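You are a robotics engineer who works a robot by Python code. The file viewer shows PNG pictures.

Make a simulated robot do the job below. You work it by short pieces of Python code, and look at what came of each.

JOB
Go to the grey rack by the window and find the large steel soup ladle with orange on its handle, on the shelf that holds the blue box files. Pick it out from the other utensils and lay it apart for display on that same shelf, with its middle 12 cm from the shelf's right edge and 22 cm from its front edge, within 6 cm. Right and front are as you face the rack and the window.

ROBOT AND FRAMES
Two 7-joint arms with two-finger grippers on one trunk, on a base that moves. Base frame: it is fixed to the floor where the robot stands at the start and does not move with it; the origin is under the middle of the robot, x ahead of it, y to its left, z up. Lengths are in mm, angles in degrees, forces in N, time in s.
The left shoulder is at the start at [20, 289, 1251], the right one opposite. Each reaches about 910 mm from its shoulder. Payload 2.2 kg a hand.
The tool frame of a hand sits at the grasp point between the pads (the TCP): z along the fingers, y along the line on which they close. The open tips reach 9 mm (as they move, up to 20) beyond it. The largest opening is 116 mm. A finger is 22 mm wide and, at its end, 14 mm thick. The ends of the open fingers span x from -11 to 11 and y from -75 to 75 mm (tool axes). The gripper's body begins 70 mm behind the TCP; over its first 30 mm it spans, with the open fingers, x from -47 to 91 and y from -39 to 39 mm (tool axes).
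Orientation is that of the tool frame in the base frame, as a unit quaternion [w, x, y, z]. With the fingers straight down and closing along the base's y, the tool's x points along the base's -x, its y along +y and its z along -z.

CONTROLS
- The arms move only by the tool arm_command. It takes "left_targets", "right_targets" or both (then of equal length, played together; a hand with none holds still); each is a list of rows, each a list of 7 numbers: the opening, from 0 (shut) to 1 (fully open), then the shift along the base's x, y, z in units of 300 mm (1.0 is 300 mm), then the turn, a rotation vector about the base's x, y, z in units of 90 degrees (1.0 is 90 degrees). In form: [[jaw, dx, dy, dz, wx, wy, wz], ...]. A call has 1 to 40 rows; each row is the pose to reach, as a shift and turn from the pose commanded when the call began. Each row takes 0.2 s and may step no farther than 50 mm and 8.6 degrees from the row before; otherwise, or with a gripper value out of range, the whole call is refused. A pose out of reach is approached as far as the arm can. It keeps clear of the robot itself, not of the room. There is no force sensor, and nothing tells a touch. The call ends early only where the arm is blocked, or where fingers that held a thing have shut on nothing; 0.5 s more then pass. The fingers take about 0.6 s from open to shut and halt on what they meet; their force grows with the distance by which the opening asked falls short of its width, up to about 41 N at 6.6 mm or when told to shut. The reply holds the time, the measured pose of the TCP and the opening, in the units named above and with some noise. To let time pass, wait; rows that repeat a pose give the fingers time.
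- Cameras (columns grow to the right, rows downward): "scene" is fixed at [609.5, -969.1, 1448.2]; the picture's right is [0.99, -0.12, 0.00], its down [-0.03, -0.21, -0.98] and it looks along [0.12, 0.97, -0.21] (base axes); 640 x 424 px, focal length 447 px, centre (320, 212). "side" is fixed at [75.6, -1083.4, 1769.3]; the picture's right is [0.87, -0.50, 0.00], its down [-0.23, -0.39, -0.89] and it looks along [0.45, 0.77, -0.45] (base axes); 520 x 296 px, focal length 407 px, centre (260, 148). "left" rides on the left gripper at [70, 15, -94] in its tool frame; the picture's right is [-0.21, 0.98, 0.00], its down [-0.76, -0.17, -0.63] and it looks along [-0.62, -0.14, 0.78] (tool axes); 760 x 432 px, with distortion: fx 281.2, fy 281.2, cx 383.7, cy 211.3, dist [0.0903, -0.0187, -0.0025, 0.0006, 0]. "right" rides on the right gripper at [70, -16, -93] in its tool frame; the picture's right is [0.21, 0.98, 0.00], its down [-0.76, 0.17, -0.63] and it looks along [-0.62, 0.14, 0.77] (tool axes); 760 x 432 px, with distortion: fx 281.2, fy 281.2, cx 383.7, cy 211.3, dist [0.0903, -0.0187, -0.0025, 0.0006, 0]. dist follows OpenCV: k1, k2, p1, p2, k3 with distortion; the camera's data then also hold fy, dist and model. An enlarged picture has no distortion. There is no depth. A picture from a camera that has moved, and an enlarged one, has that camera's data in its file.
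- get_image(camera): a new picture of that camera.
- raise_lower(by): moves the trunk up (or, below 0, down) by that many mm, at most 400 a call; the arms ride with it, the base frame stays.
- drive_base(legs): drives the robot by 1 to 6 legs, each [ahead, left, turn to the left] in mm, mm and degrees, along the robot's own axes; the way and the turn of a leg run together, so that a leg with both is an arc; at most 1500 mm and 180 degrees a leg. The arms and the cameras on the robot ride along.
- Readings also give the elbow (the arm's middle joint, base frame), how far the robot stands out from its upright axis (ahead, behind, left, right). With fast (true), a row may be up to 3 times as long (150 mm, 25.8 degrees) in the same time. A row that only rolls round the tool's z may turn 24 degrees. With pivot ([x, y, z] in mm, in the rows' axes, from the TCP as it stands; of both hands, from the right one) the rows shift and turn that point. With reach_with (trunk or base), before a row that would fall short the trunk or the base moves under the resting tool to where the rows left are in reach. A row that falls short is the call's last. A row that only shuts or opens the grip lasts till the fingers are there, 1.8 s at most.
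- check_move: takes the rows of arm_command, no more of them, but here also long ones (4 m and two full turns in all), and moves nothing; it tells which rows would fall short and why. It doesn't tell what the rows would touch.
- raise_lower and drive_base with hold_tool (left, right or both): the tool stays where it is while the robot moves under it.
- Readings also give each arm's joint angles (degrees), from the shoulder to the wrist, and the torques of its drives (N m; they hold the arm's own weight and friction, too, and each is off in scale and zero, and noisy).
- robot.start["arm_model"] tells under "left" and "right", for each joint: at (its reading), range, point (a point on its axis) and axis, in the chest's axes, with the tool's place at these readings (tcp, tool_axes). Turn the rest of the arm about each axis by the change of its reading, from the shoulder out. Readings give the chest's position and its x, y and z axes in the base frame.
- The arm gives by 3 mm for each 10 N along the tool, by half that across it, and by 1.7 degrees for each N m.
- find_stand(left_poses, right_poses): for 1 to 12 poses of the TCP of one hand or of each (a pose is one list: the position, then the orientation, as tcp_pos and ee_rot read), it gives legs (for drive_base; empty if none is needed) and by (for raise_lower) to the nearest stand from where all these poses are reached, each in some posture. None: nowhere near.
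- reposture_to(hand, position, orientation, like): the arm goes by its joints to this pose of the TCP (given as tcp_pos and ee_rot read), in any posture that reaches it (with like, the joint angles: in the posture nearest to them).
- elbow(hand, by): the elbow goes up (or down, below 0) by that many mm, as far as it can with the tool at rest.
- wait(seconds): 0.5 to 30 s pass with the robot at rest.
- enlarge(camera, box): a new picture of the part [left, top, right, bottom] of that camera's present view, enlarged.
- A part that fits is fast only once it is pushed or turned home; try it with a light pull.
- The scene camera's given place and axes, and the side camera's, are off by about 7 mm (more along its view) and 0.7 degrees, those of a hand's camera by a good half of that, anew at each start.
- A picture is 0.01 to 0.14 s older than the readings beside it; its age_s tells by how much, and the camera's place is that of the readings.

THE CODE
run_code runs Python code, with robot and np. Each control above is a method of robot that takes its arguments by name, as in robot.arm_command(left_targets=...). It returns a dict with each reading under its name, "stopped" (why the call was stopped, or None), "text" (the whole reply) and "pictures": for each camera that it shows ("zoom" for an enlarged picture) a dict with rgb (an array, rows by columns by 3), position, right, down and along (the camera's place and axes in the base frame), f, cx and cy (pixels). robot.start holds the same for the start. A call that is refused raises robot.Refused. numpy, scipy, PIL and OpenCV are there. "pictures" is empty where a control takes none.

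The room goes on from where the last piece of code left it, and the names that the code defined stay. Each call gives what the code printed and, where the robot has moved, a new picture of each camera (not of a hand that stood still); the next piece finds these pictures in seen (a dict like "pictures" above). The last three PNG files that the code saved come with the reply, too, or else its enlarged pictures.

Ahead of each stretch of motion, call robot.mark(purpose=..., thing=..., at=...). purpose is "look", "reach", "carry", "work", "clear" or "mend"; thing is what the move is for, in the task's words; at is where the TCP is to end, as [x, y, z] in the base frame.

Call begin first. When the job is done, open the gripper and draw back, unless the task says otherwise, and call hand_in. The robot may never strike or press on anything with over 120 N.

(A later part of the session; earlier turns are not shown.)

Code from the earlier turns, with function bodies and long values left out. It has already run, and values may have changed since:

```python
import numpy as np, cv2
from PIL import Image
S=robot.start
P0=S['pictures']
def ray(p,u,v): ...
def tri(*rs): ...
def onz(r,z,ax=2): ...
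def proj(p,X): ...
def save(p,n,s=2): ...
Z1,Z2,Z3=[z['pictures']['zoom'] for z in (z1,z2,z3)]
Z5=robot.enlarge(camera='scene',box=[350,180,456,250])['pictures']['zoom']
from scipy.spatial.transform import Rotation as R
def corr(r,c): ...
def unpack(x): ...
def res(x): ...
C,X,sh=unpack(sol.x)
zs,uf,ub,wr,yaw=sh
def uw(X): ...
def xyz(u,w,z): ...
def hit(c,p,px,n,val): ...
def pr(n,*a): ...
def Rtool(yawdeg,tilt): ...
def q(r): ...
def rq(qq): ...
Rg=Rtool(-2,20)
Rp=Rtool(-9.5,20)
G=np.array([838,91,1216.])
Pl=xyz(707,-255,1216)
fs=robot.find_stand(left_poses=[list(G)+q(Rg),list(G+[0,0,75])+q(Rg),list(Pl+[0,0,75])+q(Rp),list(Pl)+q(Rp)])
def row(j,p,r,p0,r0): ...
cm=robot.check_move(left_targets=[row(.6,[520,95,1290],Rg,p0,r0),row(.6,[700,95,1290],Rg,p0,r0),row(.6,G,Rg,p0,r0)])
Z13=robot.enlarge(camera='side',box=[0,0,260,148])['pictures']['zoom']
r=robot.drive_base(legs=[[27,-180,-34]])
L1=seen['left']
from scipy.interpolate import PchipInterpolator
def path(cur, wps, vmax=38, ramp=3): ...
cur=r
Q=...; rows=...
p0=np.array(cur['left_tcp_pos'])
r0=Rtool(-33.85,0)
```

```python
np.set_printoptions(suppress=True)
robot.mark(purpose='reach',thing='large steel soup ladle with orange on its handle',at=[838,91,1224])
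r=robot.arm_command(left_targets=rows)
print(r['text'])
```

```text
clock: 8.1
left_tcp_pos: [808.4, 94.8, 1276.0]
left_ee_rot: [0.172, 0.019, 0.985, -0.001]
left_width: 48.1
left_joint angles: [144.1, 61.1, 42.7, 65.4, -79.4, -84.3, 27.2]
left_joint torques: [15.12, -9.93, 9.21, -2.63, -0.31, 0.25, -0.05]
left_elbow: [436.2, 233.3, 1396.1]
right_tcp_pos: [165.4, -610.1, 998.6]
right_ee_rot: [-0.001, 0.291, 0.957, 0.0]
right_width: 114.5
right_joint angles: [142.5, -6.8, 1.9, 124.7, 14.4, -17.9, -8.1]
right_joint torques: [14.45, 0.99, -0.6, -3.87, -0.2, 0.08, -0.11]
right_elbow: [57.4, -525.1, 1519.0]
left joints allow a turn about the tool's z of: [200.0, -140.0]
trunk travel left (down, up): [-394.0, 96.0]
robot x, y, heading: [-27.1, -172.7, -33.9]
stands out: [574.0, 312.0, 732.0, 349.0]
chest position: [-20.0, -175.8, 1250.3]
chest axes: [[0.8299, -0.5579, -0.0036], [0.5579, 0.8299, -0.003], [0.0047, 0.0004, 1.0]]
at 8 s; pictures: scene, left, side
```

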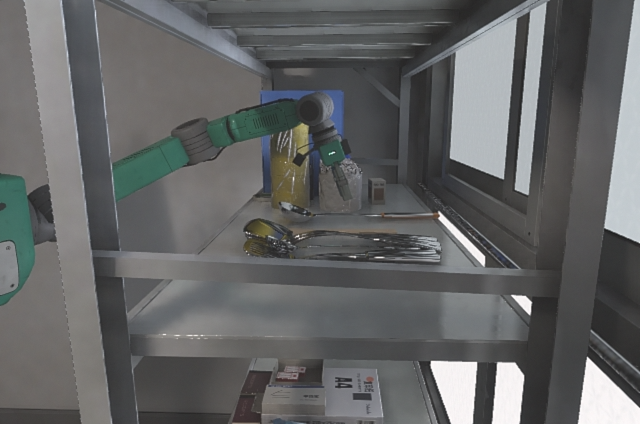

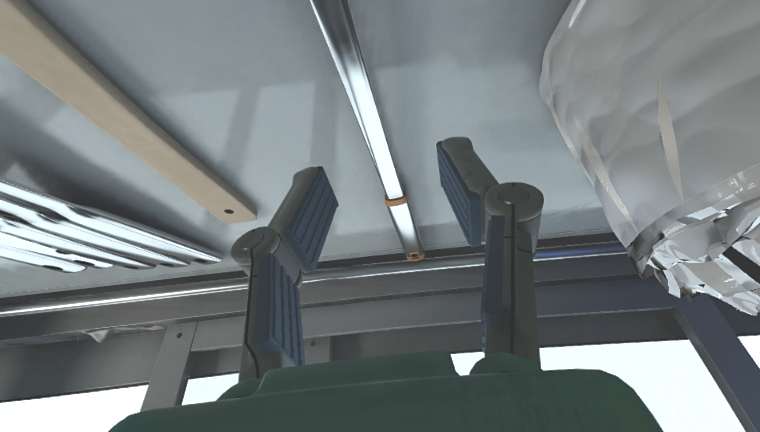

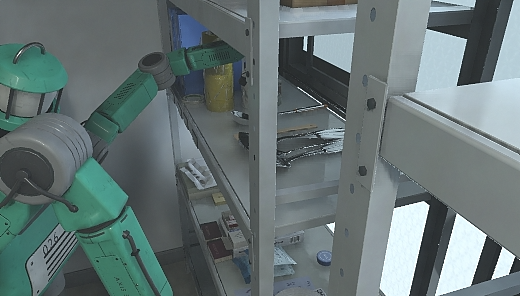

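```python
L2=seen['left'];r2=r
Z15=robot.enlarge(camera='scene',box=[290,160,396,230])['pictures']['zoom']
Z16=robot.enlarge(camera='left',box=[200,100,500,270])['pictures']['zoom']
for px in [(310,0),(347,0),(352,100),(374,100),(385,203),(408,200)]:print(px,onz(ray(L2,*px),1215))
print(tri(ray(L2,396,202),corr(ray(Z5,196,202),C['scene'])),tri(ray(L2,229,211),corr(ray(Z5,225,304),C['scene'])))
```

```text
(310, 0) [ 757.5   83.  1215. ]
(347, 0) [ 761.    96.1 1215. ]
(352, 100) [ 801.    83.7 1215. ]
(374, 100) [ 804.2   94.3 1215. ]
(385, 203) [ 899.5   77.  1215. ]
(408, 200) [ 901.8   95.6 1215. ]
(array([ 899.7,   86. , 1216.2]), [0.2, 0.2]) (array([ 875.8,  -46.9, 1208.6]), [0.3, 0.3])
at 8 s; pictures: 027_zoom.png, 028_zoom.png
```

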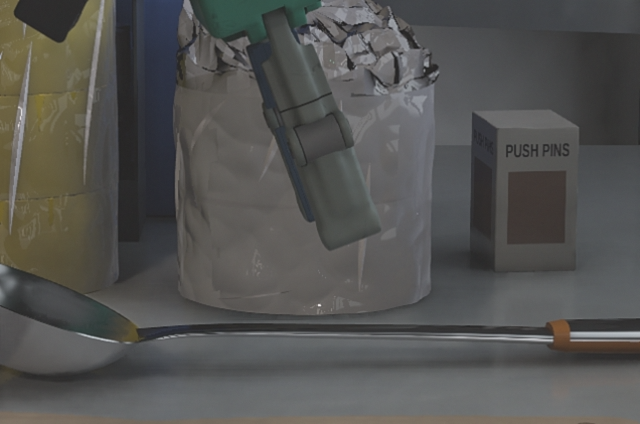

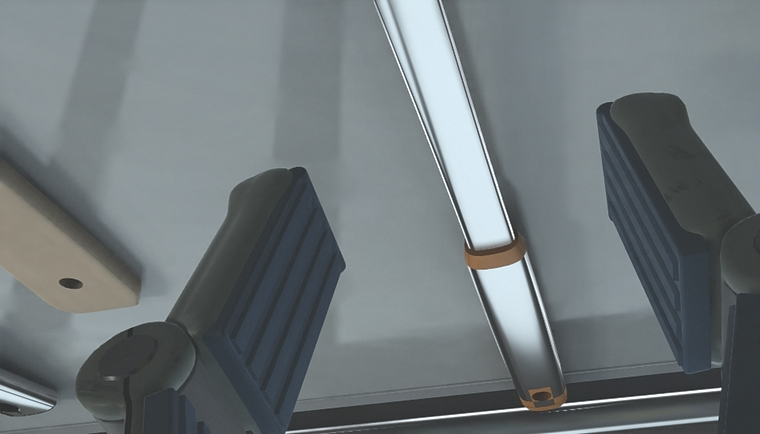

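```python
Y=np.array([0,1.,0])
for px in [(329,250),(381,231)]:pr('tip near','scene',Z15,px,Y,94.8-24-11)
pr('tip far','scene',Z15,(308,221),Y,94.8+24)
for px in [(300,324),(400,325),(500,327)]:pr('shank top far','scene',Z15,px,Y,94)
for px in [(300,337),(400,339),(500,342)]:pr('shank bot near','scene',Z15,px,Y,82)
pr('bowl bottom','scene',Z15,(45,375),Y,80)
pr('cam','scene',Z15,(55,41),Y,95)
```

```text
tip near [ 799.5   59.8 1254.5] [ 778.5  191.6 1254.5]
tip near [ 820.2   59.8 1261.5] [ 798.9  195.  1261.5]
tip far [ 801.2  118.8 1255.5] [ 770.3  250.  1255.5]
shank top far [ 793.9   94.  1217.4] [ 767.3  224.4 1217.4]
shank top far [ 835.4   94.  1215.7] [ 808.2  231.3 1215.7]
shank top far [ 877.4   94.  1213.5] [ 849.6  238.2 1213.5]
shank bot near [ 791.9   82.  1214.7] [ 767.3  212.2 1214.7]
shank bot near [ 833.    82.  1212.6] [ 807.9  219.  1212.6]
shank bot near [ 874.5   82.  1210. ] [ 848.8  225.9 1210. ]
bowl bottom [ 688.4   80.  1202.8] [ 665.6  193.1 1202.8]
cam [ 695.4   95.  1334.7] [ 670.   209.  1334.7]
at 8 s; pictures: none, as the robot has not moved
```

```python
robot.mark(purpose='reach',thing='large steel soup ladle with orange on its handle',at=[835,88,1225])
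rows,Q=path(r,[list(r['left_tcp_pos'])+[-2.1,20,.42],[826,89,1251,-1.8,17.5,.42],[835,88,1225.5,-1.7,16,.42]],vmax=24,ramp=2)
print(Q.round(1))
r=robot.arm_command(left_targets=rows+[[0]+rows[-1][1:]])
print(r['text'])
Z17=robot.enlarge(camera='scene',box=[290,160,396,230])['pictures']['zoom']
Z18=robot.enlarge(camera='left',box=[270,110,480,230])['pictures']['zoom']
```

```text
[[ 812.6   93.2 1271.3   -2.    19.4    0.4]
 [ 820.2   90.4 1261.2   -1.9   18.4    0.4]
 [ 829.1   88.6 1244.    -1.8   17.     0.4]
 [ 833.4   88.1 1231.8   -1.7   16.3    0.4]
 [ 835.    88.  1225.5   -1.7   16.     0.4]]
clock: 10.6
left_tcp_pos: [836.1, 87.0, 1224.3]
left_ee_rot: [0.135, 0.013, 0.991, -0.001]
left_width: 0.1
left_joint angles: [134.2, 57.1, 42.3, 56.2, -73.2, -81.0, 23.3]
left_joint torques: [16.04, -8.39, 8.51, -3.5, -0.26, 0.29, -0.09]
left_elbow: [455.4, 200.2, 1384.8]
right_tcp_pos: [165.5, -610.1, 998.6]
right_ee_rot: [-0.001, 0.292, 0.957, -0.001]
right_width: 114.5
right_joint angles: [142.5, -6.8, 1.9, 124.8, 14.4, -17.8, -8.1]
right_joint torques: [14.52, 1.42, -0.71, -3.77, -0.17, 0.08, -0.09]
right_elbow: [57.4, -525.1, 1519.0]
left joints allow a turn about the tool's z of: [190.0, -150.0]
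trunk travel left (down, up): [-394.0, 96.0]
robot x, y, heading: [-27.2, -172.7, -33.9]
stands out: [596.0, 311.0, 733.0, 349.0]
chest position: [-19.6, -175.9, 1250.3]
chest axes: [[0.8299, -0.5579, -0.004], [0.5579, 0.8299, -0.0031], [0.005, 0.0004, 1.0]]
at 11 s; pictures: scene, left, side, 030_zoom.png, 031_zoom.png
```

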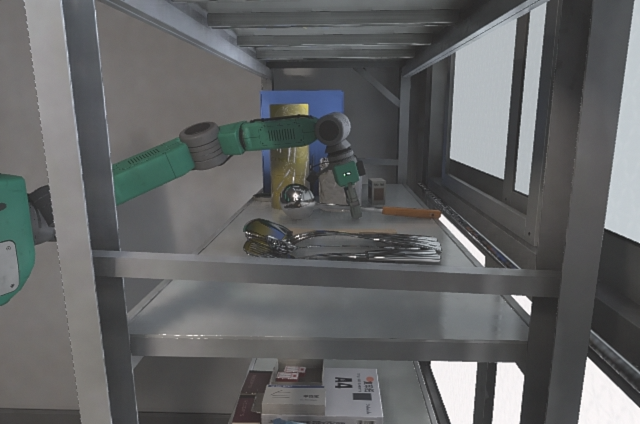

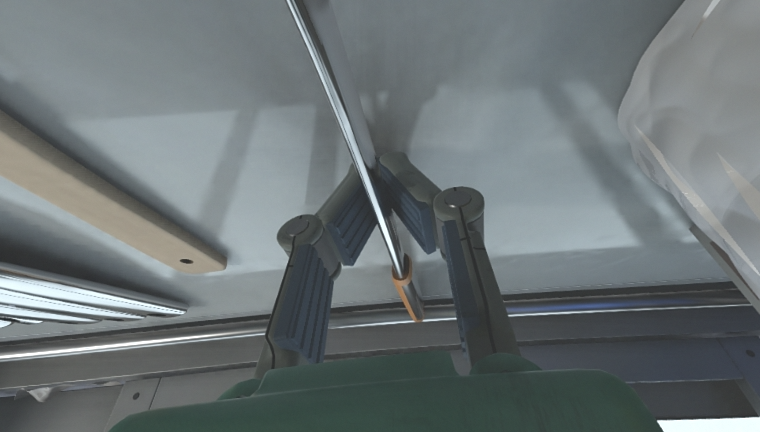

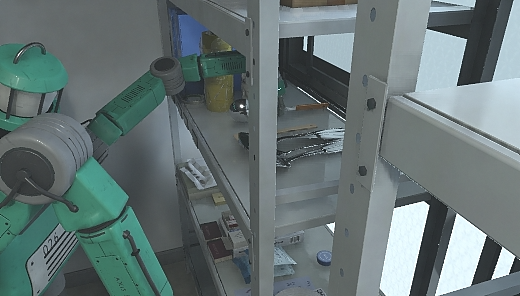

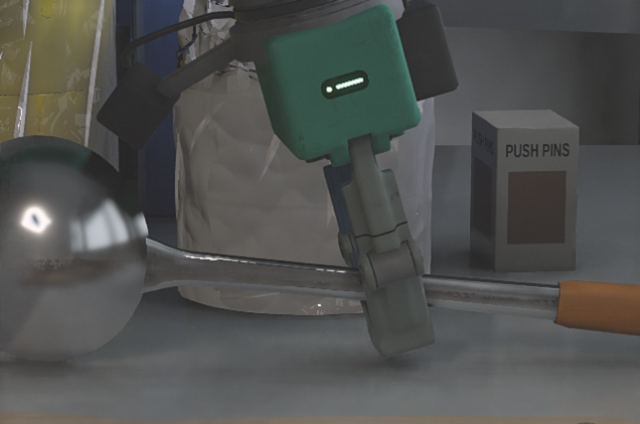

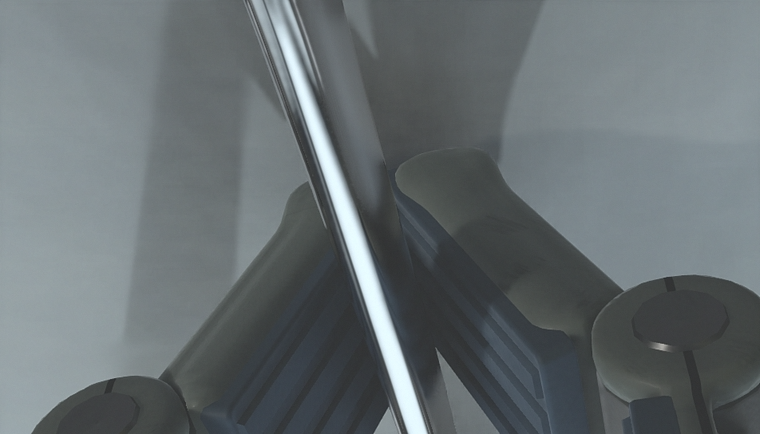

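```python
L3=seen['left'];r3=r
Z19=robot.enlarge(camera='scene',box=[265,150,455,250])['pictures']['zoom']
Z20=robot.enlarge(camera='left',box=[230,130,560,370])['pictures']['zoom']
Z21=robot.enlarge(camera='side',box=[215,65,345,139])['pictures']['zoom']
```

```text
at 11 s; pictures: 033_zoom.png, 034_zoom.png, 035_zoom.png
```

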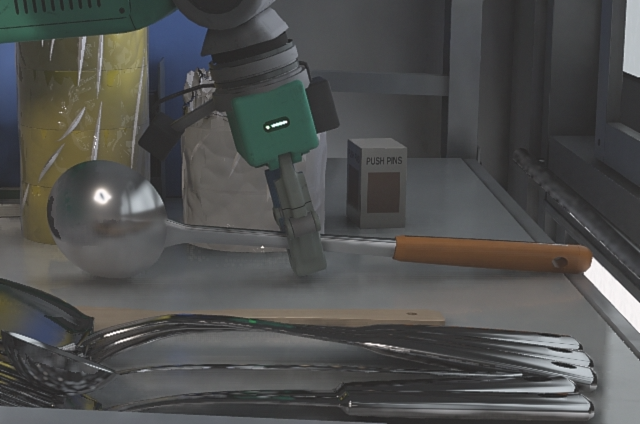

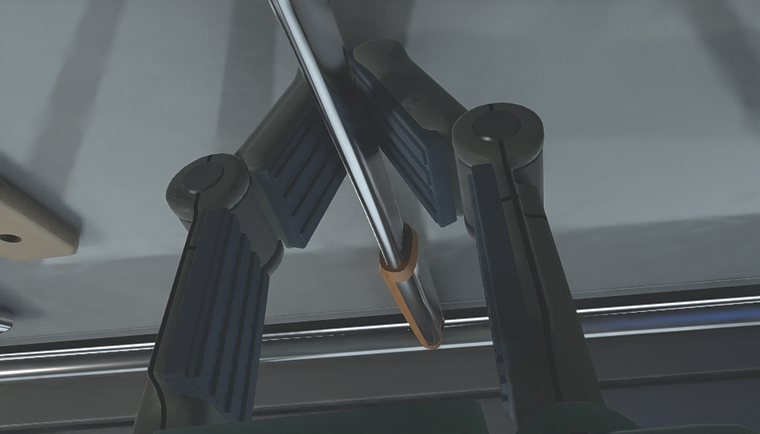

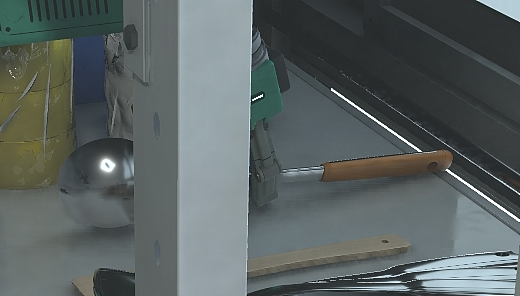

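```python
def intool(rr,p,px,xval,ax=0):
    o,d=ray(p,*px);Rt=rq(rr['left_ee_rot']).inv();o=Rt.apply(o-np.array(rr['left_tcp_pos']));d=Rt.apply(d)
    return (o+d*(xval-o[ax])/d[ax]).round(1)
print('closed')
for n,px,xv in [('R pad tip',(345,48),11),('R pad root',(427,148),11),('R pad root far',(441,226),-11),('L pad root',(256,172),11),('L pad root far',(305,247),-11),('L far mid',(345,175),-11),('R far mid',(380,148),-11),('hinge R',(497,123),13),('hinge L',(205,178),13)]:print(n,intool(r3,Z20,px,xv))
print('open48')
for n,px,xv in [('R pad tip',(598,108),11),('R pad root',(680,255),11),('R pad root far',(684,372),-11),('R tip far',(609,215),-11),('L pad tip',(303,168),11),('L tip far',(345,268),-11),('hinge L',(125,358),13)]:print(n,intool(r2,Z16,px,xv))
for px in [(355,269),(360,300),(425,276),(428,307)]:
    Xh=hit('scene',Z17,px,Y,87);print(Xh.round(1),rq(r3['left_ee_rot']).inv().apply(Xh+[4,0,0]-r3['left_tcp_pos']).round(1))
for px in [(108,161),(108,279),(48,220),(592,260),(570,274),(300,277)]:pr('l','scene',Z19,px,Y,95 if px[0]<200 else 78)
```

```text
closed
R pad tip [11.  -0.7 20.2]
R pad root [ 11.   15.4 -23.1]
R pad root far [-11.   15.5 -22.3]
L pad root [ 11.  -17.  -21.9]
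L pad root far [-11.  -13.7 -22.7]
L far mid [-11.   -5.4  -1.8]
R far mid [-11.    3.5   6.2]
hinge R [ 13.   28.2 -21.9]
hinge L [ 13.  -26.1 -23.6]
open48
R pad tip [11.  25.2 23.2]
R pad root [ 11.   29.2 -20. ]
R pad root far [-11.   29.3 -19.6]
R tip far [-11.   25.   22.3]
L pad tip [ 11.  -28.3  22.6]
L tip far [-11.  -27.3  20.4]
hinge L [ 13.  -44.1 -24.4]
[ 815.1   87.  1241.1] [ 11.9  -0.4 -20.7]
[ 817.3   87.  1228.2] [13.2 -0.4 -7.7]
[ 844.    87.  1237.3] [-15.    0.3  -9.4]
[ 845.5   87.  1224.4] [-12.9   0.3   3.5]
l [ 689.8   95.  1291. ] [ 664.5  208.1 1291. ]
l [ 688.5   95.  1204.6] [ 663.2  207.9 1204.6]
l [ 646.1   95.  1249.3] [ 621.4  200.9 1249.3]
l [1047.    78.  1211.3] [1019.6  250.6 1211.3]
l [1030.6   78.  1201.1] [1003.4  247.9 1201.1]
l [ 826.8   78.  1205.5] [ 802.4  214.1 1205.5]
at 11 s; pictures: none, as the robot has not moved
```

```python
ZR=robot.enlarge(camera='right',box=[100,100,620,396])['pictures']['zoom']
for n,px,xv in [('R pad tip',(552,130),11),('R pad root',(561,192),11),('R pad root far',(552,252),-11),('R tip far',(545,183),-11),('L pad tip',(231,196),11),('L tip far',(256,231),-11),('L root far',(253,295),-11),('L root',(221,262),11),('hinge R',(624,209),13),('hinge L',(172,281),13)]:print(n,intool(S,P0['left'],px,xv))
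print('ring',tri(ray(Z20,398,258),corr(ray(Z19,396,248),C['scene'])))
print('tip',tri(ray(Z20,430,340),corr(ray(Z19,588,258),C['scene'])))
for px,z in [((289,0),1245),((295,0),1245),((329,0),1231),((350,140),1241),((356,140),1241),((375,205),1238),((380,205),1238)]:print(px,onz(ray(L3,*px),z))
Z22=robot.enlarge(camera='left',box=[320,140,447,212])['pictures']['zoom']
Z23=robot.enlarge(camera='scene',box=[330,185,384,225])['pictures']['zoom']
```

```text
R pad tip [11.  68.3 13.1]
R pad root [ 11.   55.5 -23.4]
R pad root far [-11.   54.7 -26.9]
R tip far [-11.   67.6   9.5]
L pad tip [ 11.  -65.8  10. ]
L tip far [-11.  -66.2  10.5]
L root far [-11.  -52.7 -27.8]
L root [ 11.  -51.  -30.2]
hinge R [ 13.   63.4 -35.8]
hinge L [ 13. -62. -37.]
ring (array([ 900.4,   84.5, 1225.9]), [2.6, 2.6])
tip (array([1044.6,   78.6, 1215.2]), [2.5, 2.5])
(289, 0) [ 757.4   90.6 1245. ]
(295, 0) [ 757.6   91.4 1245. ]
(329, 0) [ 763.1   93.8 1231. ]
(350, 140) [ 787.7   89.5 1241. ]
(356, 140) [ 788.1   91.  1241. ]
(375, 205) [ 819.7   87.6 1238. ]
(380, 205) [ 820.2   89.3 1238. ]
at 11 s; pictures: 036_zoom.png, 037_zoom.png, 038_zoom.png
```

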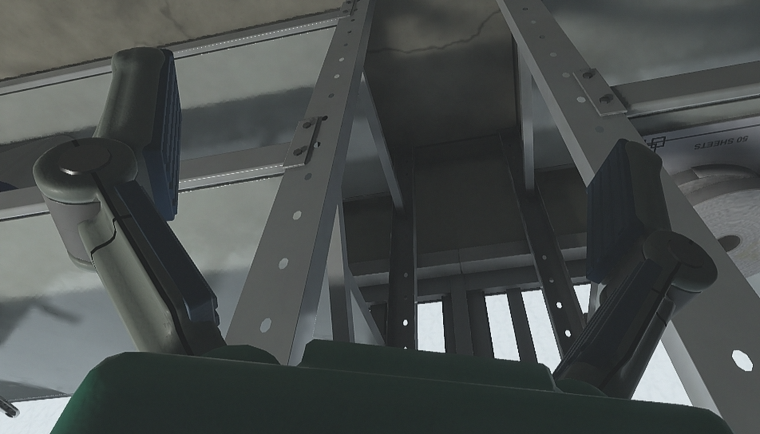

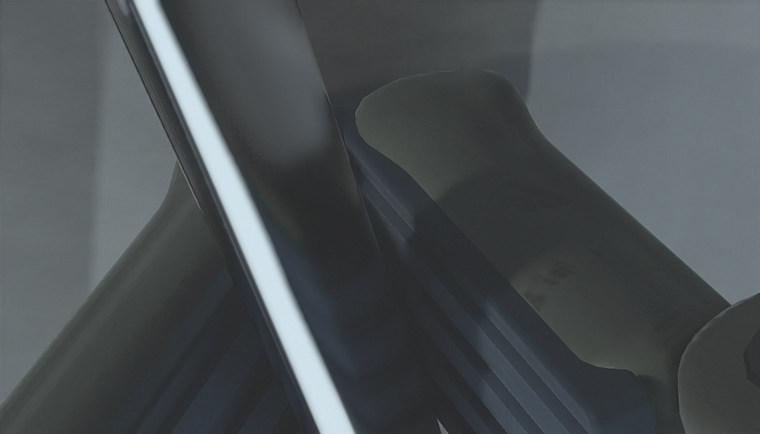

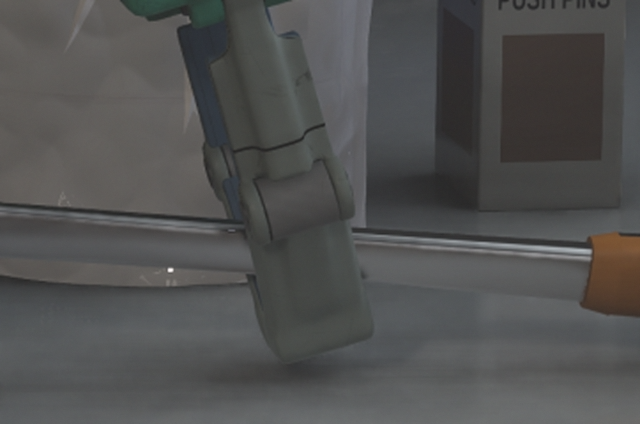

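```python
robot.mark(purpose='mend',thing='large steel soup ladle with orange on its handle',at=[836,87.5,1244])
r=robot.arm_command(left_targets=[[.12,0,0,3/300,0,0,0],[.12,0,0,8/300,0,0,0],[.12,0,.3/300,14/300,0,0,0],[.12,0,.5/300,19.5/300,0,0,0]])
print(r['text'])
Z24=robot.enlarge(camera='scene',box=[330,185,384,225])['pictures']['zoom']
Z25=robot.enlarge(camera='left',box=[230,130,560,370])['pictures']['zoom']
```

```text
clock: 12.0
left_tcp_pos: [833.9, 88.0, 1244.2]
left_ee_rot: [0.139, 0.011, 0.99, -0.002]
left_width: 12.4
left_joint angles: [135.6, 56.1, 42.2, 54.7, -72.7, -82.5, 22.5]
left_joint torques: [15.75, -9.47, 8.21, -3.56, -0.09, 0.32, -0.13]
left_elbow: [455.0, 197.1, 1391.0]
right_tcp_pos: [165.3, -610.1, 998.7]
right_ee_rot: [-0.001, 0.292, 0.957, 0.0]
right_width: 114.5
right_joint angles: [142.5, -6.8, 1.9, 124.8, 14.4, -17.8, -8.1]
right_joint torques: [14.1, 1.24, -0.57, -3.82, -0.18, 0.07, -0.1]
right_elbow: [57.4, -525.1, 1519.0]
left joints allow a turn about the tool's z of: [190.0, -150.0]
trunk travel left (down, up): [-394.0, 96.0]
robot x, y, heading: [-27.1, -172.7, -33.9]
stands out: [594.0, 311.0, 733.0, 349.0]
chest position: [-19.9, -176.0, 1250.3]
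chest axes: [[0.8299, -0.5579, -0.0037], [0.5579, 0.8299, -0.0029], [0.0047, 0.0003, 1.0]]
at 12 s; pictures: scene, left, side, 040_zoom.png, 041_zoom.png
```

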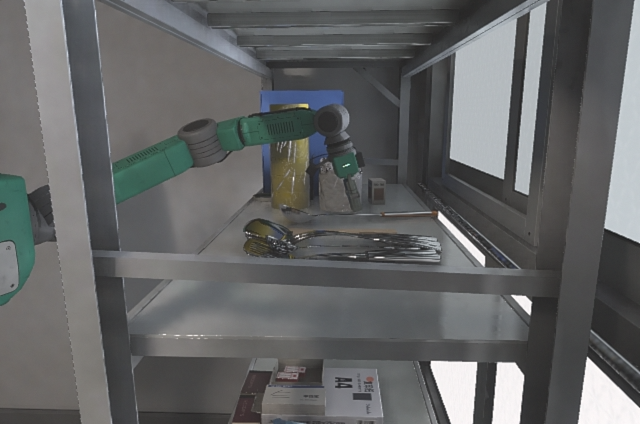

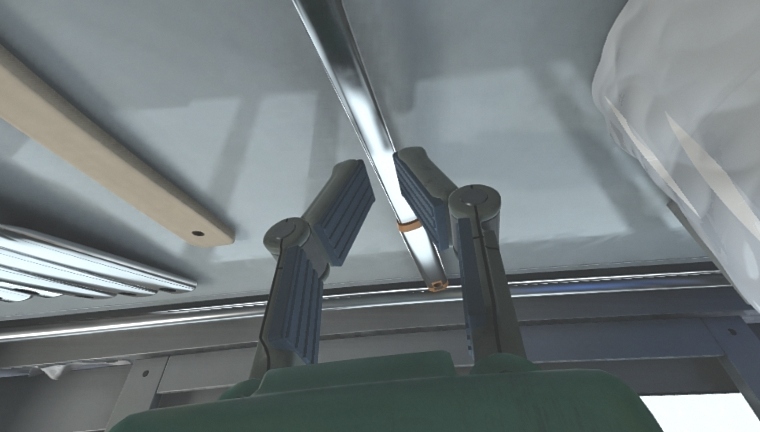

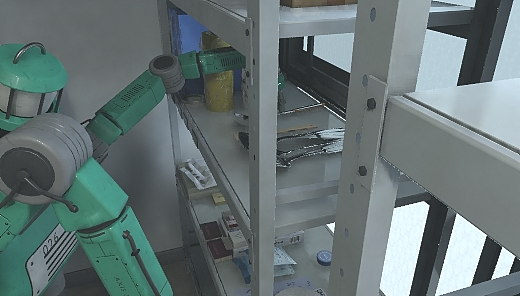

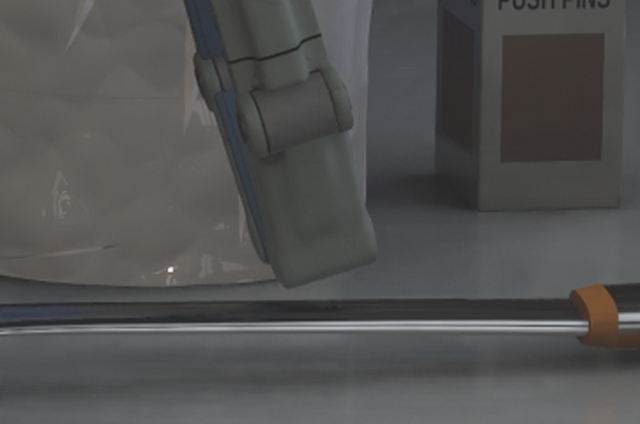

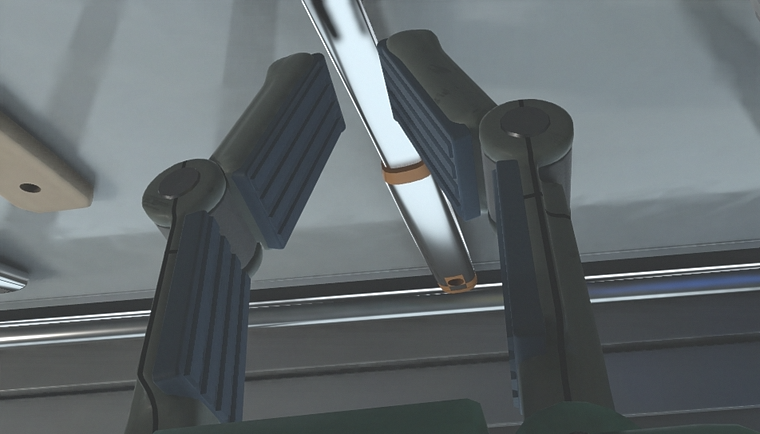

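```python
L4=seen['left'];r4=r
print('ring top',tri(ray(Z25,407,176),corr(ray(Z24,598,292),C['scene'])))
for px in [(384,178),(429,168),(398,212),(444,202),(438,284),(476,276)]:print(px,onz(ray(Z25,*px),1211))
for px in [(293,0),(341,0),(342,100),(378,100)]:print(px,onz(ray(L4,*px),1216))
pr('ring top','scene',Z24,(592,285),Y,96);pr('ring bot','scene',Z24,(600,348),Y,86)
for n,px,xv in [('R pad tip',(378,44),11),('L pad tip',(324,55),11),('L tip far',(345,128),-11),('R tip far',(394,118),-11),('R root far',(465,220),-11),('L root far',(284,248),-11)]:print(n,intool(r4,Z25,px,xv))
Z26=robot.enlarge(camera='scene',box=[350,180,456,250])['pictures']['zoom']
Z27=robot.enlarge(camera='scene',box=[270,180,376,250])['pictures']['zoom']
Z28=robot.enlarge(camera='left',box=[350,200,500,300])['pictures']['zoom']
```

```text
ring top (array([ 902.7,   90.1, 1217.3]), [0.2, 0.2])
(384, 178) [ 911.1   80.4 1211. ]
(429, 168) [ 909.5   98.1 1211. ]
(398, 212) [ 940.5   80.7 1211. ]
(444, 202) [ 938.2  100.9 1211. ]
(438, 284) [1035.5   87.6 1211. ]
(476, 276) [1031.1  109.6 1211. ]
(293, 0) [ 771.    77.2 1216. ]
(341, 0) [ 774.1   90.5 1216. ]
(342, 100) [ 803.7   79.7 1216. ]
(378, 100) [ 807.3   93.1 1216. ]
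ring top [ 902.9   96.  1217.9] [ 874.4  244.4 1217.9]
ring bot [ 902.5   86.  1204.9] [ 875.7  234.5 1204.9]
R pad tip [11.   6.1 16.4]
L pad tip [11.  -7.2 16.2]
L tip far [-11.   -7.3  15.6]
R tip far [-11.    6.   16.2]
R root far [-11.   18.6 -22.6]
L root far [-11.  -19.5 -23. ]
at 13 s; pictures: 043_zoom.png, 044_zoom.png, 045_zoom.png
```

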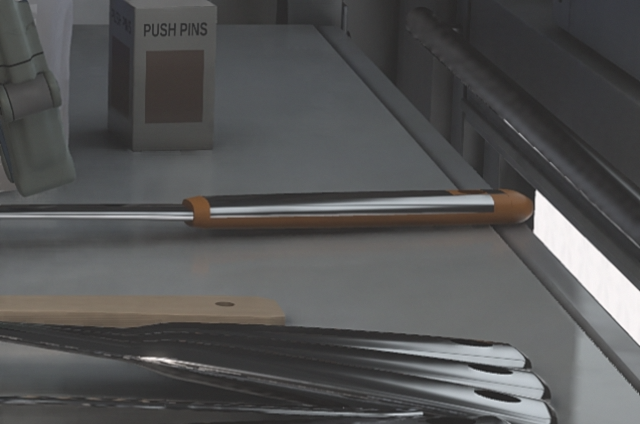

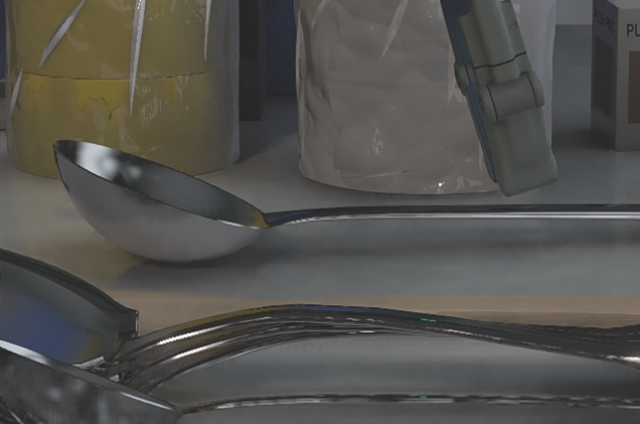

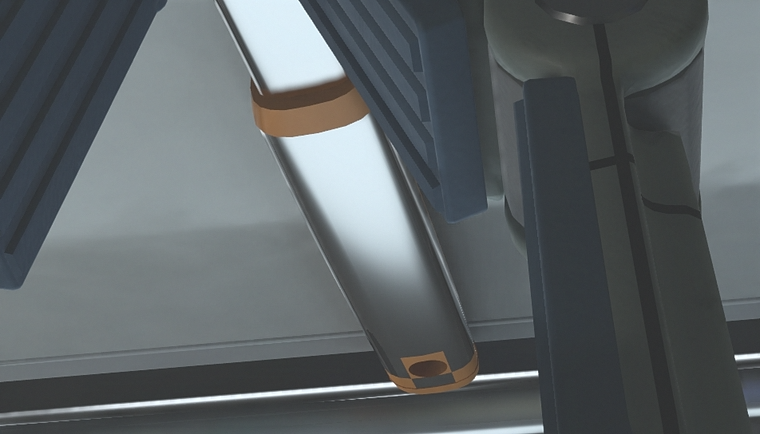

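```python
robot.mark(purpose='mend',thing='large steel soup ladle with orange on its handle',at=[911,90,1222])
r=robot.drive_base(legs=[[60,46,-8]],hold_tool='left')
print(r['text'])
def ypt(rr):
    M=rq(rr['left_ee_rot']).as_matrix();yw=np.degrees(np.arctan2(-M[0,1],M[1,1]));zt=M[:,2]
    return [yw,np.degrees(np.arctan2(zt[0]*np.cos(np.radians(yw))+zt[1]*np.sin(np.radians(yw)),-zt[2]))]
print(ypt(r))
rows,Q=path(r,[list(r['left_tcp_pos'])+ypt(r)+[.32],[880,89.5,1248,1.5,7,.36],[905,90.2,1240,2.8,3,.36],[911,90.3,1222.5,3,2,.36]],vmax=22,ramp=2)
print(Q.round(1));print(robot.check_move(left_targets=rows)['text'])
```

```text
clock: 17.9
left_tcp_pos: [830.6, 90.1, 1245.3]
left_ee_rot: [0.138, 0.012, 0.99, -0.001]
left_width: 12.4
left_joint angles: [166.6, 82.8, 37.6, 85.4, -94.9, -101.7, 36.5]
left_joint torques: [9.77, -14.31, 10.2, -0.07, -0.16, 0.22, -0.1]
left_elbow: [517.0, 268.2, 1308.2]
right_tcp_pos: [178.6, -632.3, 999.0]
right_ee_rot: [0.0, 0.354, 0.935, 0.0]
right_width: 114.5
right_joint angles: [142.5, -6.8, 1.8, 124.6, 14.4, -18.0, -8.1]
right_joint torques: [14.37, 1.72, -0.68, -3.82, -0.18, 0.11, -0.12]
right_elbow: [82.7, -537.7, 1517.6]
trunk travel left (down, up): [-394.0, 96.0]
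robot x, y, heading: [42.4, -177.6, -41.6]
stands out: [450.0, 306.0, 751.0, 349.0]
chest position: [50.4, -177.7, 1249.9]
chest axes: [[0.7488, -0.6627, -0.0029], [0.6627, 0.7488, -0.0028], [0.004, 0.0002, 1.0]]
stopped in leg 1: the robot was blocked; the commanded pose is now the measured one
[np.float64(-1.378275361709087), np.float64(15.870195499521722)]
[[ 836.9   89.9 1246.2   -1.    14.7    0.3]
 [ 849.5   89.6 1247.3   -0.2   12.3    0.3]
 [ 868.5   89.5 1248.     0.9    9.     0.4]
 [ 887.5   89.6 1247.2    1.9    5.8    0.4]
 [ 904.9   90.2 1240.1    2.8    3.     0.4]
 [ 910.1   90.3 1228.8    3.     2.2    0.4]
 [ 911.    90.3 1222.5    3.     2.     0.4]]
every row is in reach
at 18 s; pictures: scene, right, side
```

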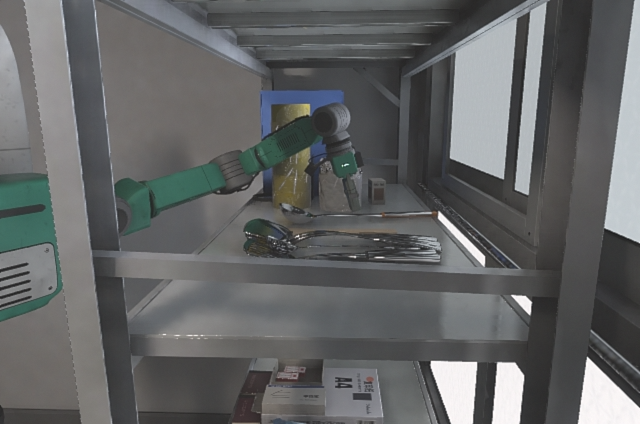

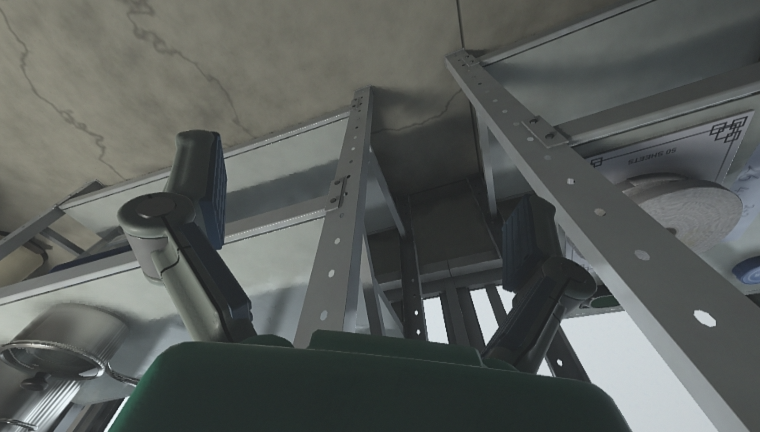

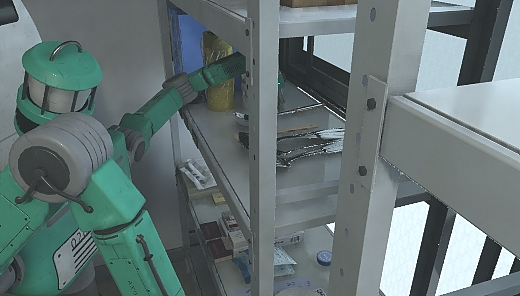

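```python
Z29=robot.enlarge(camera='scene',box=[220,150,480,290])['pictures']['zoom']
Z30=robot.enlarge(camera='side',box=[0,0,260,148])['pictures']['zoom']
Z31=robot.enlarge(camera='side',box=[140,25,280,135])['pictures']['zoom']
def side_by(a,b,n):
    d=np.clip(np.abs(a['rgb'].astype(int)-b['rgb'])*3,0,255).astype('uint8')
    Image.fromarray(np.hstack([a['rgb'],b['rgb'],d])).save(n)
side_by(Z1,Z29,'d1.png');side_by(Z13,Z30,'d2.png');save(Z31,'d3.png',2)
```

```text
at 18 s; pictures: d1.png, d2.png, d3.png
```

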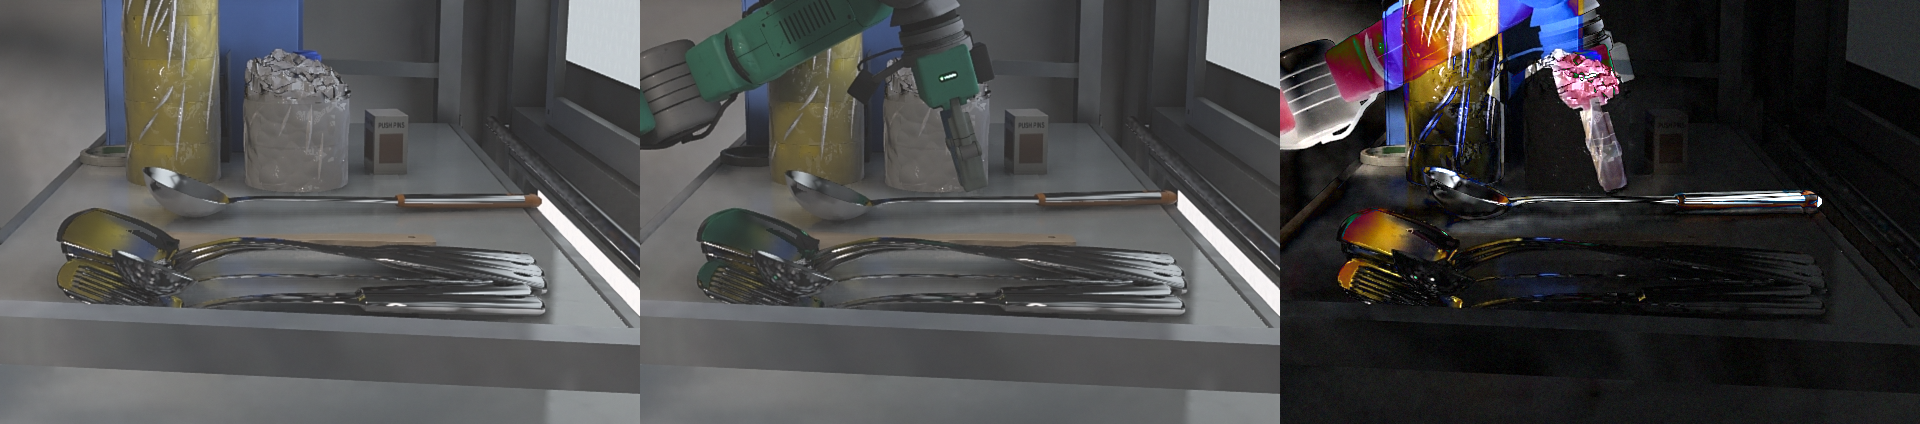

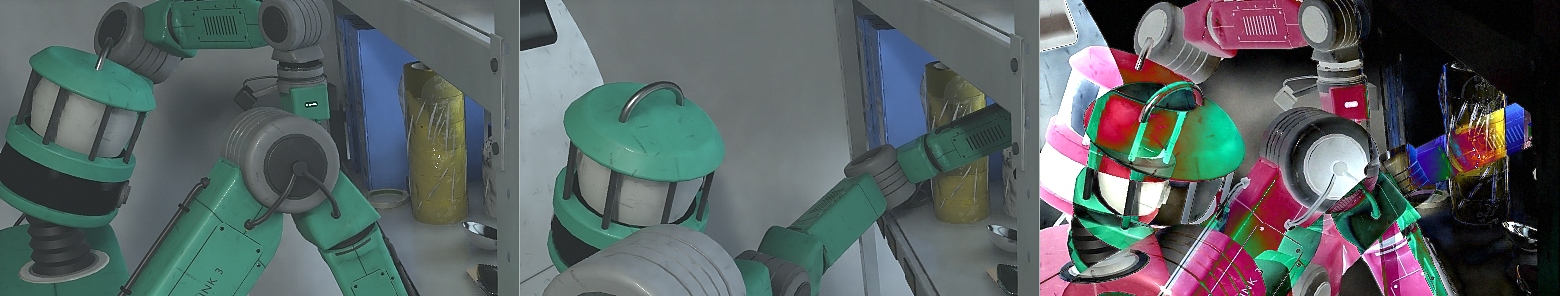

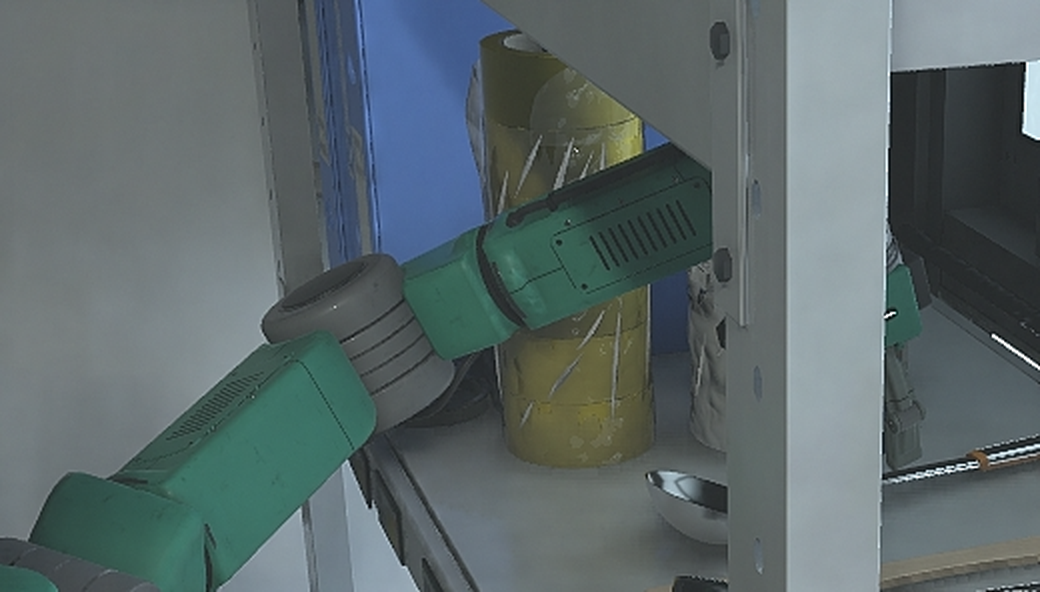

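```python
AM=S['arm_model']['left']
def fk(qd,rr):
    Rc=np.array(rr['chest axes']).T;pc=np.array(rr['chest position'])
    Rm=np.eye(3);t=np.zeros(3);P=[];A=[]
    for i in range(7):
        p=np.array(AM['point'][i]);a=np.array(AM['axis'][i]);P.append(Rc@(Rm@p+t)+pc);A.append(Rc@Rm@a)
        Ri=R.from_rotvec(a*np.radians(qd[i]-AM['at'][i])).as_matrix();t=Rm@(p-Ri@p)+t;Rm=Rm@Ri
    return Rc@(Rm@np.array(AM['tcp'])+t)+pc,Rc@Rm@np.array(AM['tool_axes']).T,np.array(P),np.array(A)
def sim(rr,Q,q0=None):
    qd=np.array(rr['left_joint angles'] if q0 is None else q0,float);off=np.array(rr['left_tcp_pos'])-fk(qd,rr)[0];out=[]
    for a in Q:
        for it in range(60):
            p,M,P,A=fk(qd,rr);e=np.r_[(a[:3]-off-p)/300,(Rtool(a[3],a[4])*R.from_matrix(M).inv()).as_rotvec()]
            J=np.vstack([np.cross(A,p-P).T/300,A.T]);qd+=np.degrees(0.25*J.T@np.linalg.solve(J@J.T+1e-4*np.eye(6),e))
        out.append((qd.copy(),P+off))
    return out
roll=np.array([686,297.])
def clr(P):
    a,b=P[3][:2],P[5][:2];t=np.clip((roll-a)@(b-a)/((b-a)@(b-a)),0,1);return round(float(np.linalg.norm(a+t*(b-a)-roll)-55),1),round(float(t),2)
_,Qv=path(cur,[list(cur['left_tcp_pos'])+[-33.85,0,1],[430,-245,1312,-25,12,.85],[560,-118,1296,-13,20,.65],[715,45,1290,-4,20,.45],[808,92,1275,-2,20,.42]])
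print('validate',sim(cur,Qv)[-1][0].round(1),r2['left_joint angles'])
print(fk(r['left_joint angles'],r)[0],r['left_tcp_pos'])
now=np.array(list(r['left_tcp_pos'])+ypt(r)+[.1])
for qd,P in sim(r,np.vstack([now,Q])):print(qd.round(0),P[3].round(0),clr(P))
_,Qc=path(r,[Q[-1],[900,86,1270,3,2,0],[880,30,1300,1,2,0],[800,-200,1300,-5,2,0],[735,-365,1290,-9,2,0],[724,-380,1225,-9.5,2,0]])
for qd,P in sim(r,np.vstack([Q,Qc]))[len(Q):]:print(qd.round(0),uw(P[3]),uw(P[5]),clr(P))
```

```text
validate [146.2  59.9  37.3  64.9 -76.1 -81.9  26.5] [144.1, 61.1, 42.7, 65.4, -79.4, -84.3, 27.2]
[ 827.52601609   91.73160513 1248.71802877] [830.6, 90.1, 1245.3]
[ 166.   83.   38.   85.  -95. -102.   37.] [ 524.  269. 1304.] (61.9, 0.38)
[ 165.   80.   37.   82.  -93. -101.   36.] [ 526.  263. 1315.] (61.9, 0.37)
[161.  76.  37.  77. -88. -99.  34.] [ 531.  250. 1335.] (63.6, 0.35)
[154.  71.  37.  67. -82. -97.  30.] [ 542.  225. 1358.] (70.9, 0.31)
[146.  65.  38.  56. -76. -97.  25.] [ 556.  193. 1373.] (84.8, 0.28)
[138.  61.  39.  45. -71. -98.  20.] [ 572.  159. 1376.] (104.1, 0.25)
[135.  60.  39.  42. -70. -97.  18.] [ 577.  150. 1371.] (109.2, 0.24)
[135.  60.  39.  42. -70. -97.  19.] [ 578.  151. 1369.] (108.6, 0.24)
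[135.  60.  39.  41. -70. -98.  18.] [ 544.1  242.8 1372. ] [ 874.8  238.2 1438.8] (110.0, 0.24)
[136.  59.  39.  40. -70. -99.  18.] [ 543.1  239.1 1379.2] [ 871.5  236.6 1456.4] (113.2, 0.25)
[ 139.   57.   39.   40.  -70. -102.   18.] [ 540.   235.6 1390.2] [ 864.7  230.6 1481.4] (117.4, 0.26)
[ 140.   56.   40.   43.  -69. -103.   21.] [ 538.1  228.5 1401.5] [ 859.3  201.8 1501.1] (129.9, 0.23)
[ 141.   54.   41.   47.  -68. -103.   25.] [ 536.9  223.9 1408.3] [ 854.4  167.4 1507.5] (140.7, 0.18)
[ 141.   54.   42.   52.  -67. -102.   30.] [ 536.6  219.7 1412.8] [ 848.4  132.2 1507.5] (149.5, 0.11)
[ 141.   52.   43.   55.  -66. -102.   34.] [ 538.1  211.1 1417.7] [ 842.6   96.9 1507.5] (159.4, 0.05)
[ 140.   50.   44.   58.  -64. -101.   37.] [ 540.6  199.2 1422.9] [ 836.8   61.7 1507.5] (169.8, 0.0)
[ 139.   48.   45.   59.  -62. -100.   40.] [ 543.7  184.4 1428.1] [ 831.    26.4 1507.5] (182.5, 0.0)
[137.  45.  46.  60. -61. -99.  43.] [ 546.9  167.  1433. ] [ 825.    -8.8 1507.5] (197.7, 0.0)
[136.  42.  47.  60. -59. -98.  45.] [ 549.9  147.5 1437.3] [ 818.7  -43.9 1507.5] (215.5, 0.0)
[135.  39.  48.  60. -58. -97.  47.] [ 552.5  125.9 1440.9] [ 812.1  -79.  1507.4] (235.6, 0.0)
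[133.  35.  49.  58. -57. -97.  48.] [ 554.5  102.1 1443.3] [ 805.5 -114.2 1506.9] (258.1, 0.0)
[131.  31.  50.  57. -55. -96.  50.] [ 555.7   76.3 1444.1] [ 798.9 -149.2 1505.9] (283.0, 0.0)
[129.  27.  51.  54. -54. -96.  51.] [ 555.8   49.  1443.1] [ 791.8 -184.2 1504.2] (309.8, 0.0)
[127.  23.  52.  51. -53. -96.  51.] [ 554.5   20.8 1440.3] [ 783.9 -218.9 1501.1] (337.7, 0.0)
[126.  21.  53.  51. -53. -94.  53.] [ 554.8    5.1 1435.2] [ 774.7 -245.8 1485.1] (353.0, 0.0)
[125.  22.  53.  55. -53. -91.  55.] [ 559.4    8.3 1428.7] [ 771.9 -251.9 1459.1] (349.1, 0.0)
[124.  23.  52.  57. -54. -89.  56.] [ 562.6   11.1 1424.1] [ 770.4 -254.1 1441.4] (345.8, 0.0)
[124.  23.  52.  59. -54. -87.  57.] [ 564.2   12.7 1421.7] [ 769.7 -254.6 1432.5] (343.9, 0.0)
at 18 s; pictures: none, as the robot has not moved
```

```python
rows,Q=path(r,[list(r['left_tcp_pos'])+ypt(r)+[.34],[858,85,1249,.3,9.5,.34],[902,90,1242,2.8,3,.34],[911,90.3,1222.5,3,2,.34]],vmax=22,ramp=2)
print([clr(P)[0] for qd,P in sim(r,Q)])
robot.mark(purpose='reach',thing='large steel soup ladle with orange on its handle',at=[911,90,1222])
r=robot.arm_command(left_targets=rows)
print(r['text'],ypt(r))
Z32=robot.enlarge(camera='scene',box=[355,185,425,231])['pictures']['zoom']
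Z33=robot.enlarge(camera='left',box=[270,110,520,290])['pictures']['zoom']
```

```text
[62.6, 66.0, 74.2, 86.7, 104.5, 108.5, 108.6]
clock: 20.2
left_tcp_pos: [913.5, 89.3, 1222.3]
left_ee_rot: [0.017, -0.024, 1.0, 0.0]
left_width: 37.6
left_joint angles: [134.5, 60.6, 40.8, 42.3, -70.7, -97.0, 18.5]
left_joint torques: [15.1, -9.94, 6.55, -2.7, -0.04, 0.04, -0.11]
left_elbow: [570.9, 149.7, 1370.3]
right_tcp_pos: [178.9, -632.3, 999.0]
right_ee_rot: [0.0, 0.354, 0.935, -0.001]
right_width: 114.5
right_joint angles: [142.6, -6.7, 1.8, 124.8, 14.4, -17.9, -8.1]
right_joint torques: [14.27, 1.47, -0.61, -3.94, -0.18, 0.06, -0.1]
right_elbow: [82.7, -537.7, 1517.6]
left joints allow a turn about the tool's z of: [190.0, -160.0]
trunk travel left (down, up): [-394.0, 96.0]
robot x, y, heading: [42.4, -177.6, -41.6]
stands out: [520.0, 306.0, 823.0, 348.0]
chest position: [52.0, -178.4, 1248.5]
chest axes: [[0.7488, -0.6628, -0.0038], [0.6628, 0.7488, -0.0035], [0.0051, 0.0001, 1.0]] [np.float64(2.748875897885406), np.float64(1.9467487324616148)]
at 20 s; pictures: scene, left, side, 053_zoom.png, 054_zoom.png
```

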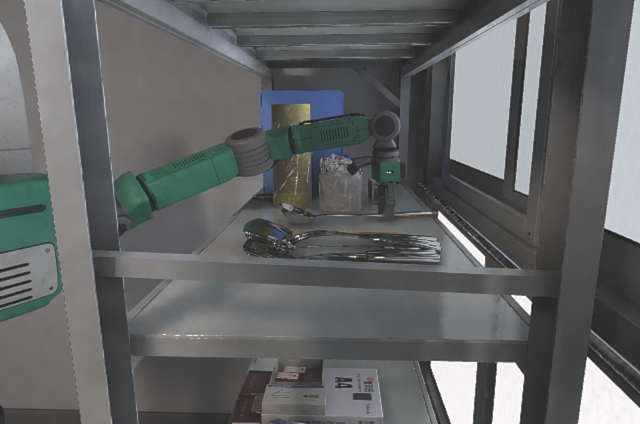

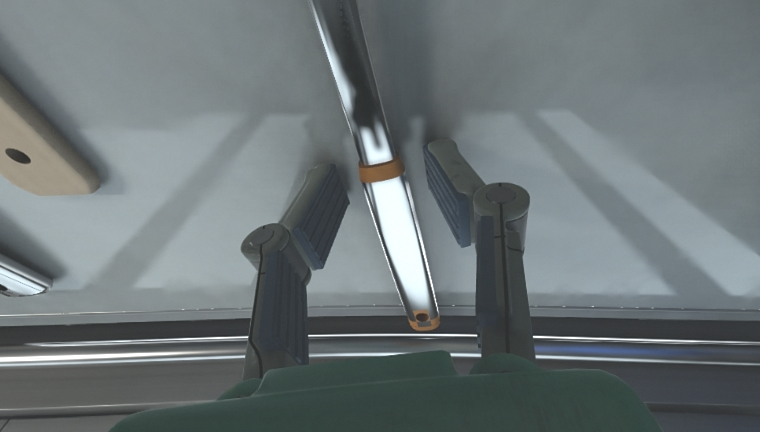

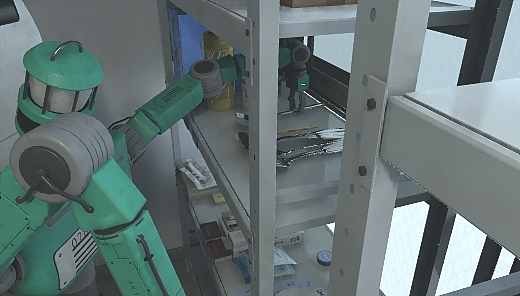

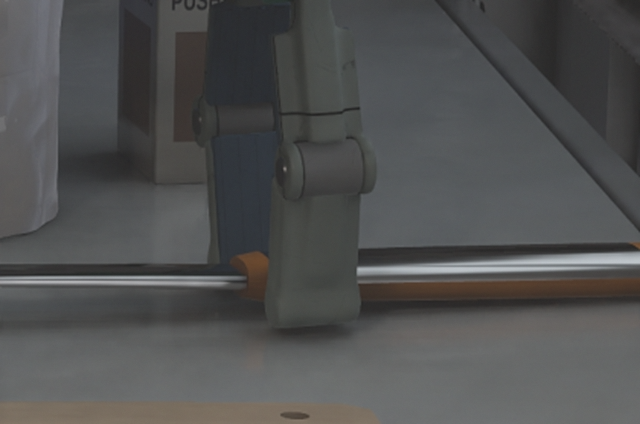

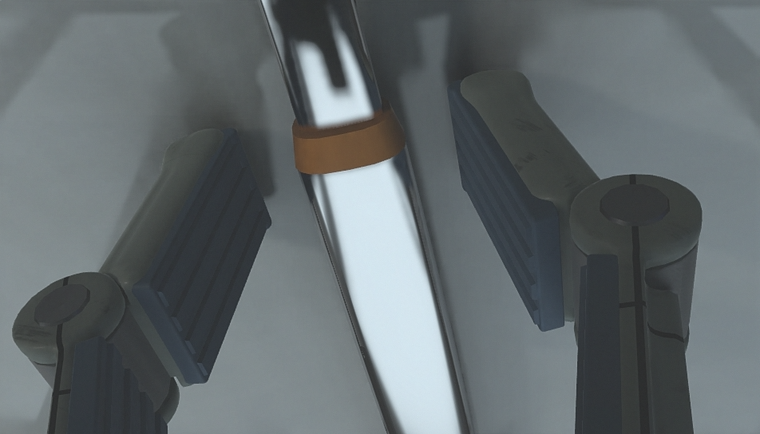

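```python
r5=r
r=robot.arm_command(left_targets=[[.2,0,0,0,0,0,0],[.11,0,0,0,0,0,0]])
print(r['text'],ypt(r))
Z34=robot.enlarge(camera='scene',box=[265,150,455,250])['pictures']['zoom']
Z35=robot.enlarge(camera='left',box=[270,110,520,290])['pictures']['zoom']
```

```text
clock: 21.7
left_tcp_pos: [913.3, 89.9, 1222.6]
left_ee_rot: [0.019, -0.024, 1.0, -0.001]
left_width: 17.5
left_joint angles: [134.8, 60.8, 40.7, 42.8, -70.9, -96.7, 18.7]
left_joint torques: [14.53, -10.07, 6.89, -2.6, 0.07, 0.06, -0.07]
left_elbow: [572.2, 151.0, 1369.6]
right_tcp_pos: [178.9, -632.1, 999.1]
right_ee_rot: [0.0, 0.354, 0.935, -0.001]
right_width: 114.5
right_joint angles: [142.6, -6.8, 1.8, 124.7, 14.4, -17.9, -8.1]
right_joint torques: [14.52, 1.28, -0.67, -3.79, -0.18, 0.05, -0.09]
right_elbow: [82.7, -537.7, 1517.6]
left joints allow a turn about the tool's z of: [190.0, -160.0]
trunk travel left (down, up): [-394.0, 96.0]
robot x, y, heading: [42.4, -177.6, -41.6]
stands out: [519.0, 306.0, 823.0, 348.0]
chest position: [51.9, -178.2, 1248.5]
chest axes: [[0.7488, -0.6627, -0.0036], [0.6627, 0.7488, -0.0035], [0.005, 0.0002, 1.0]] [np.float64(2.7465082790262514), np.float64(2.1729909286455604)]
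at 22 s; pictures: scene, left, side, 057_zoom.png, 058_zoom.png
```

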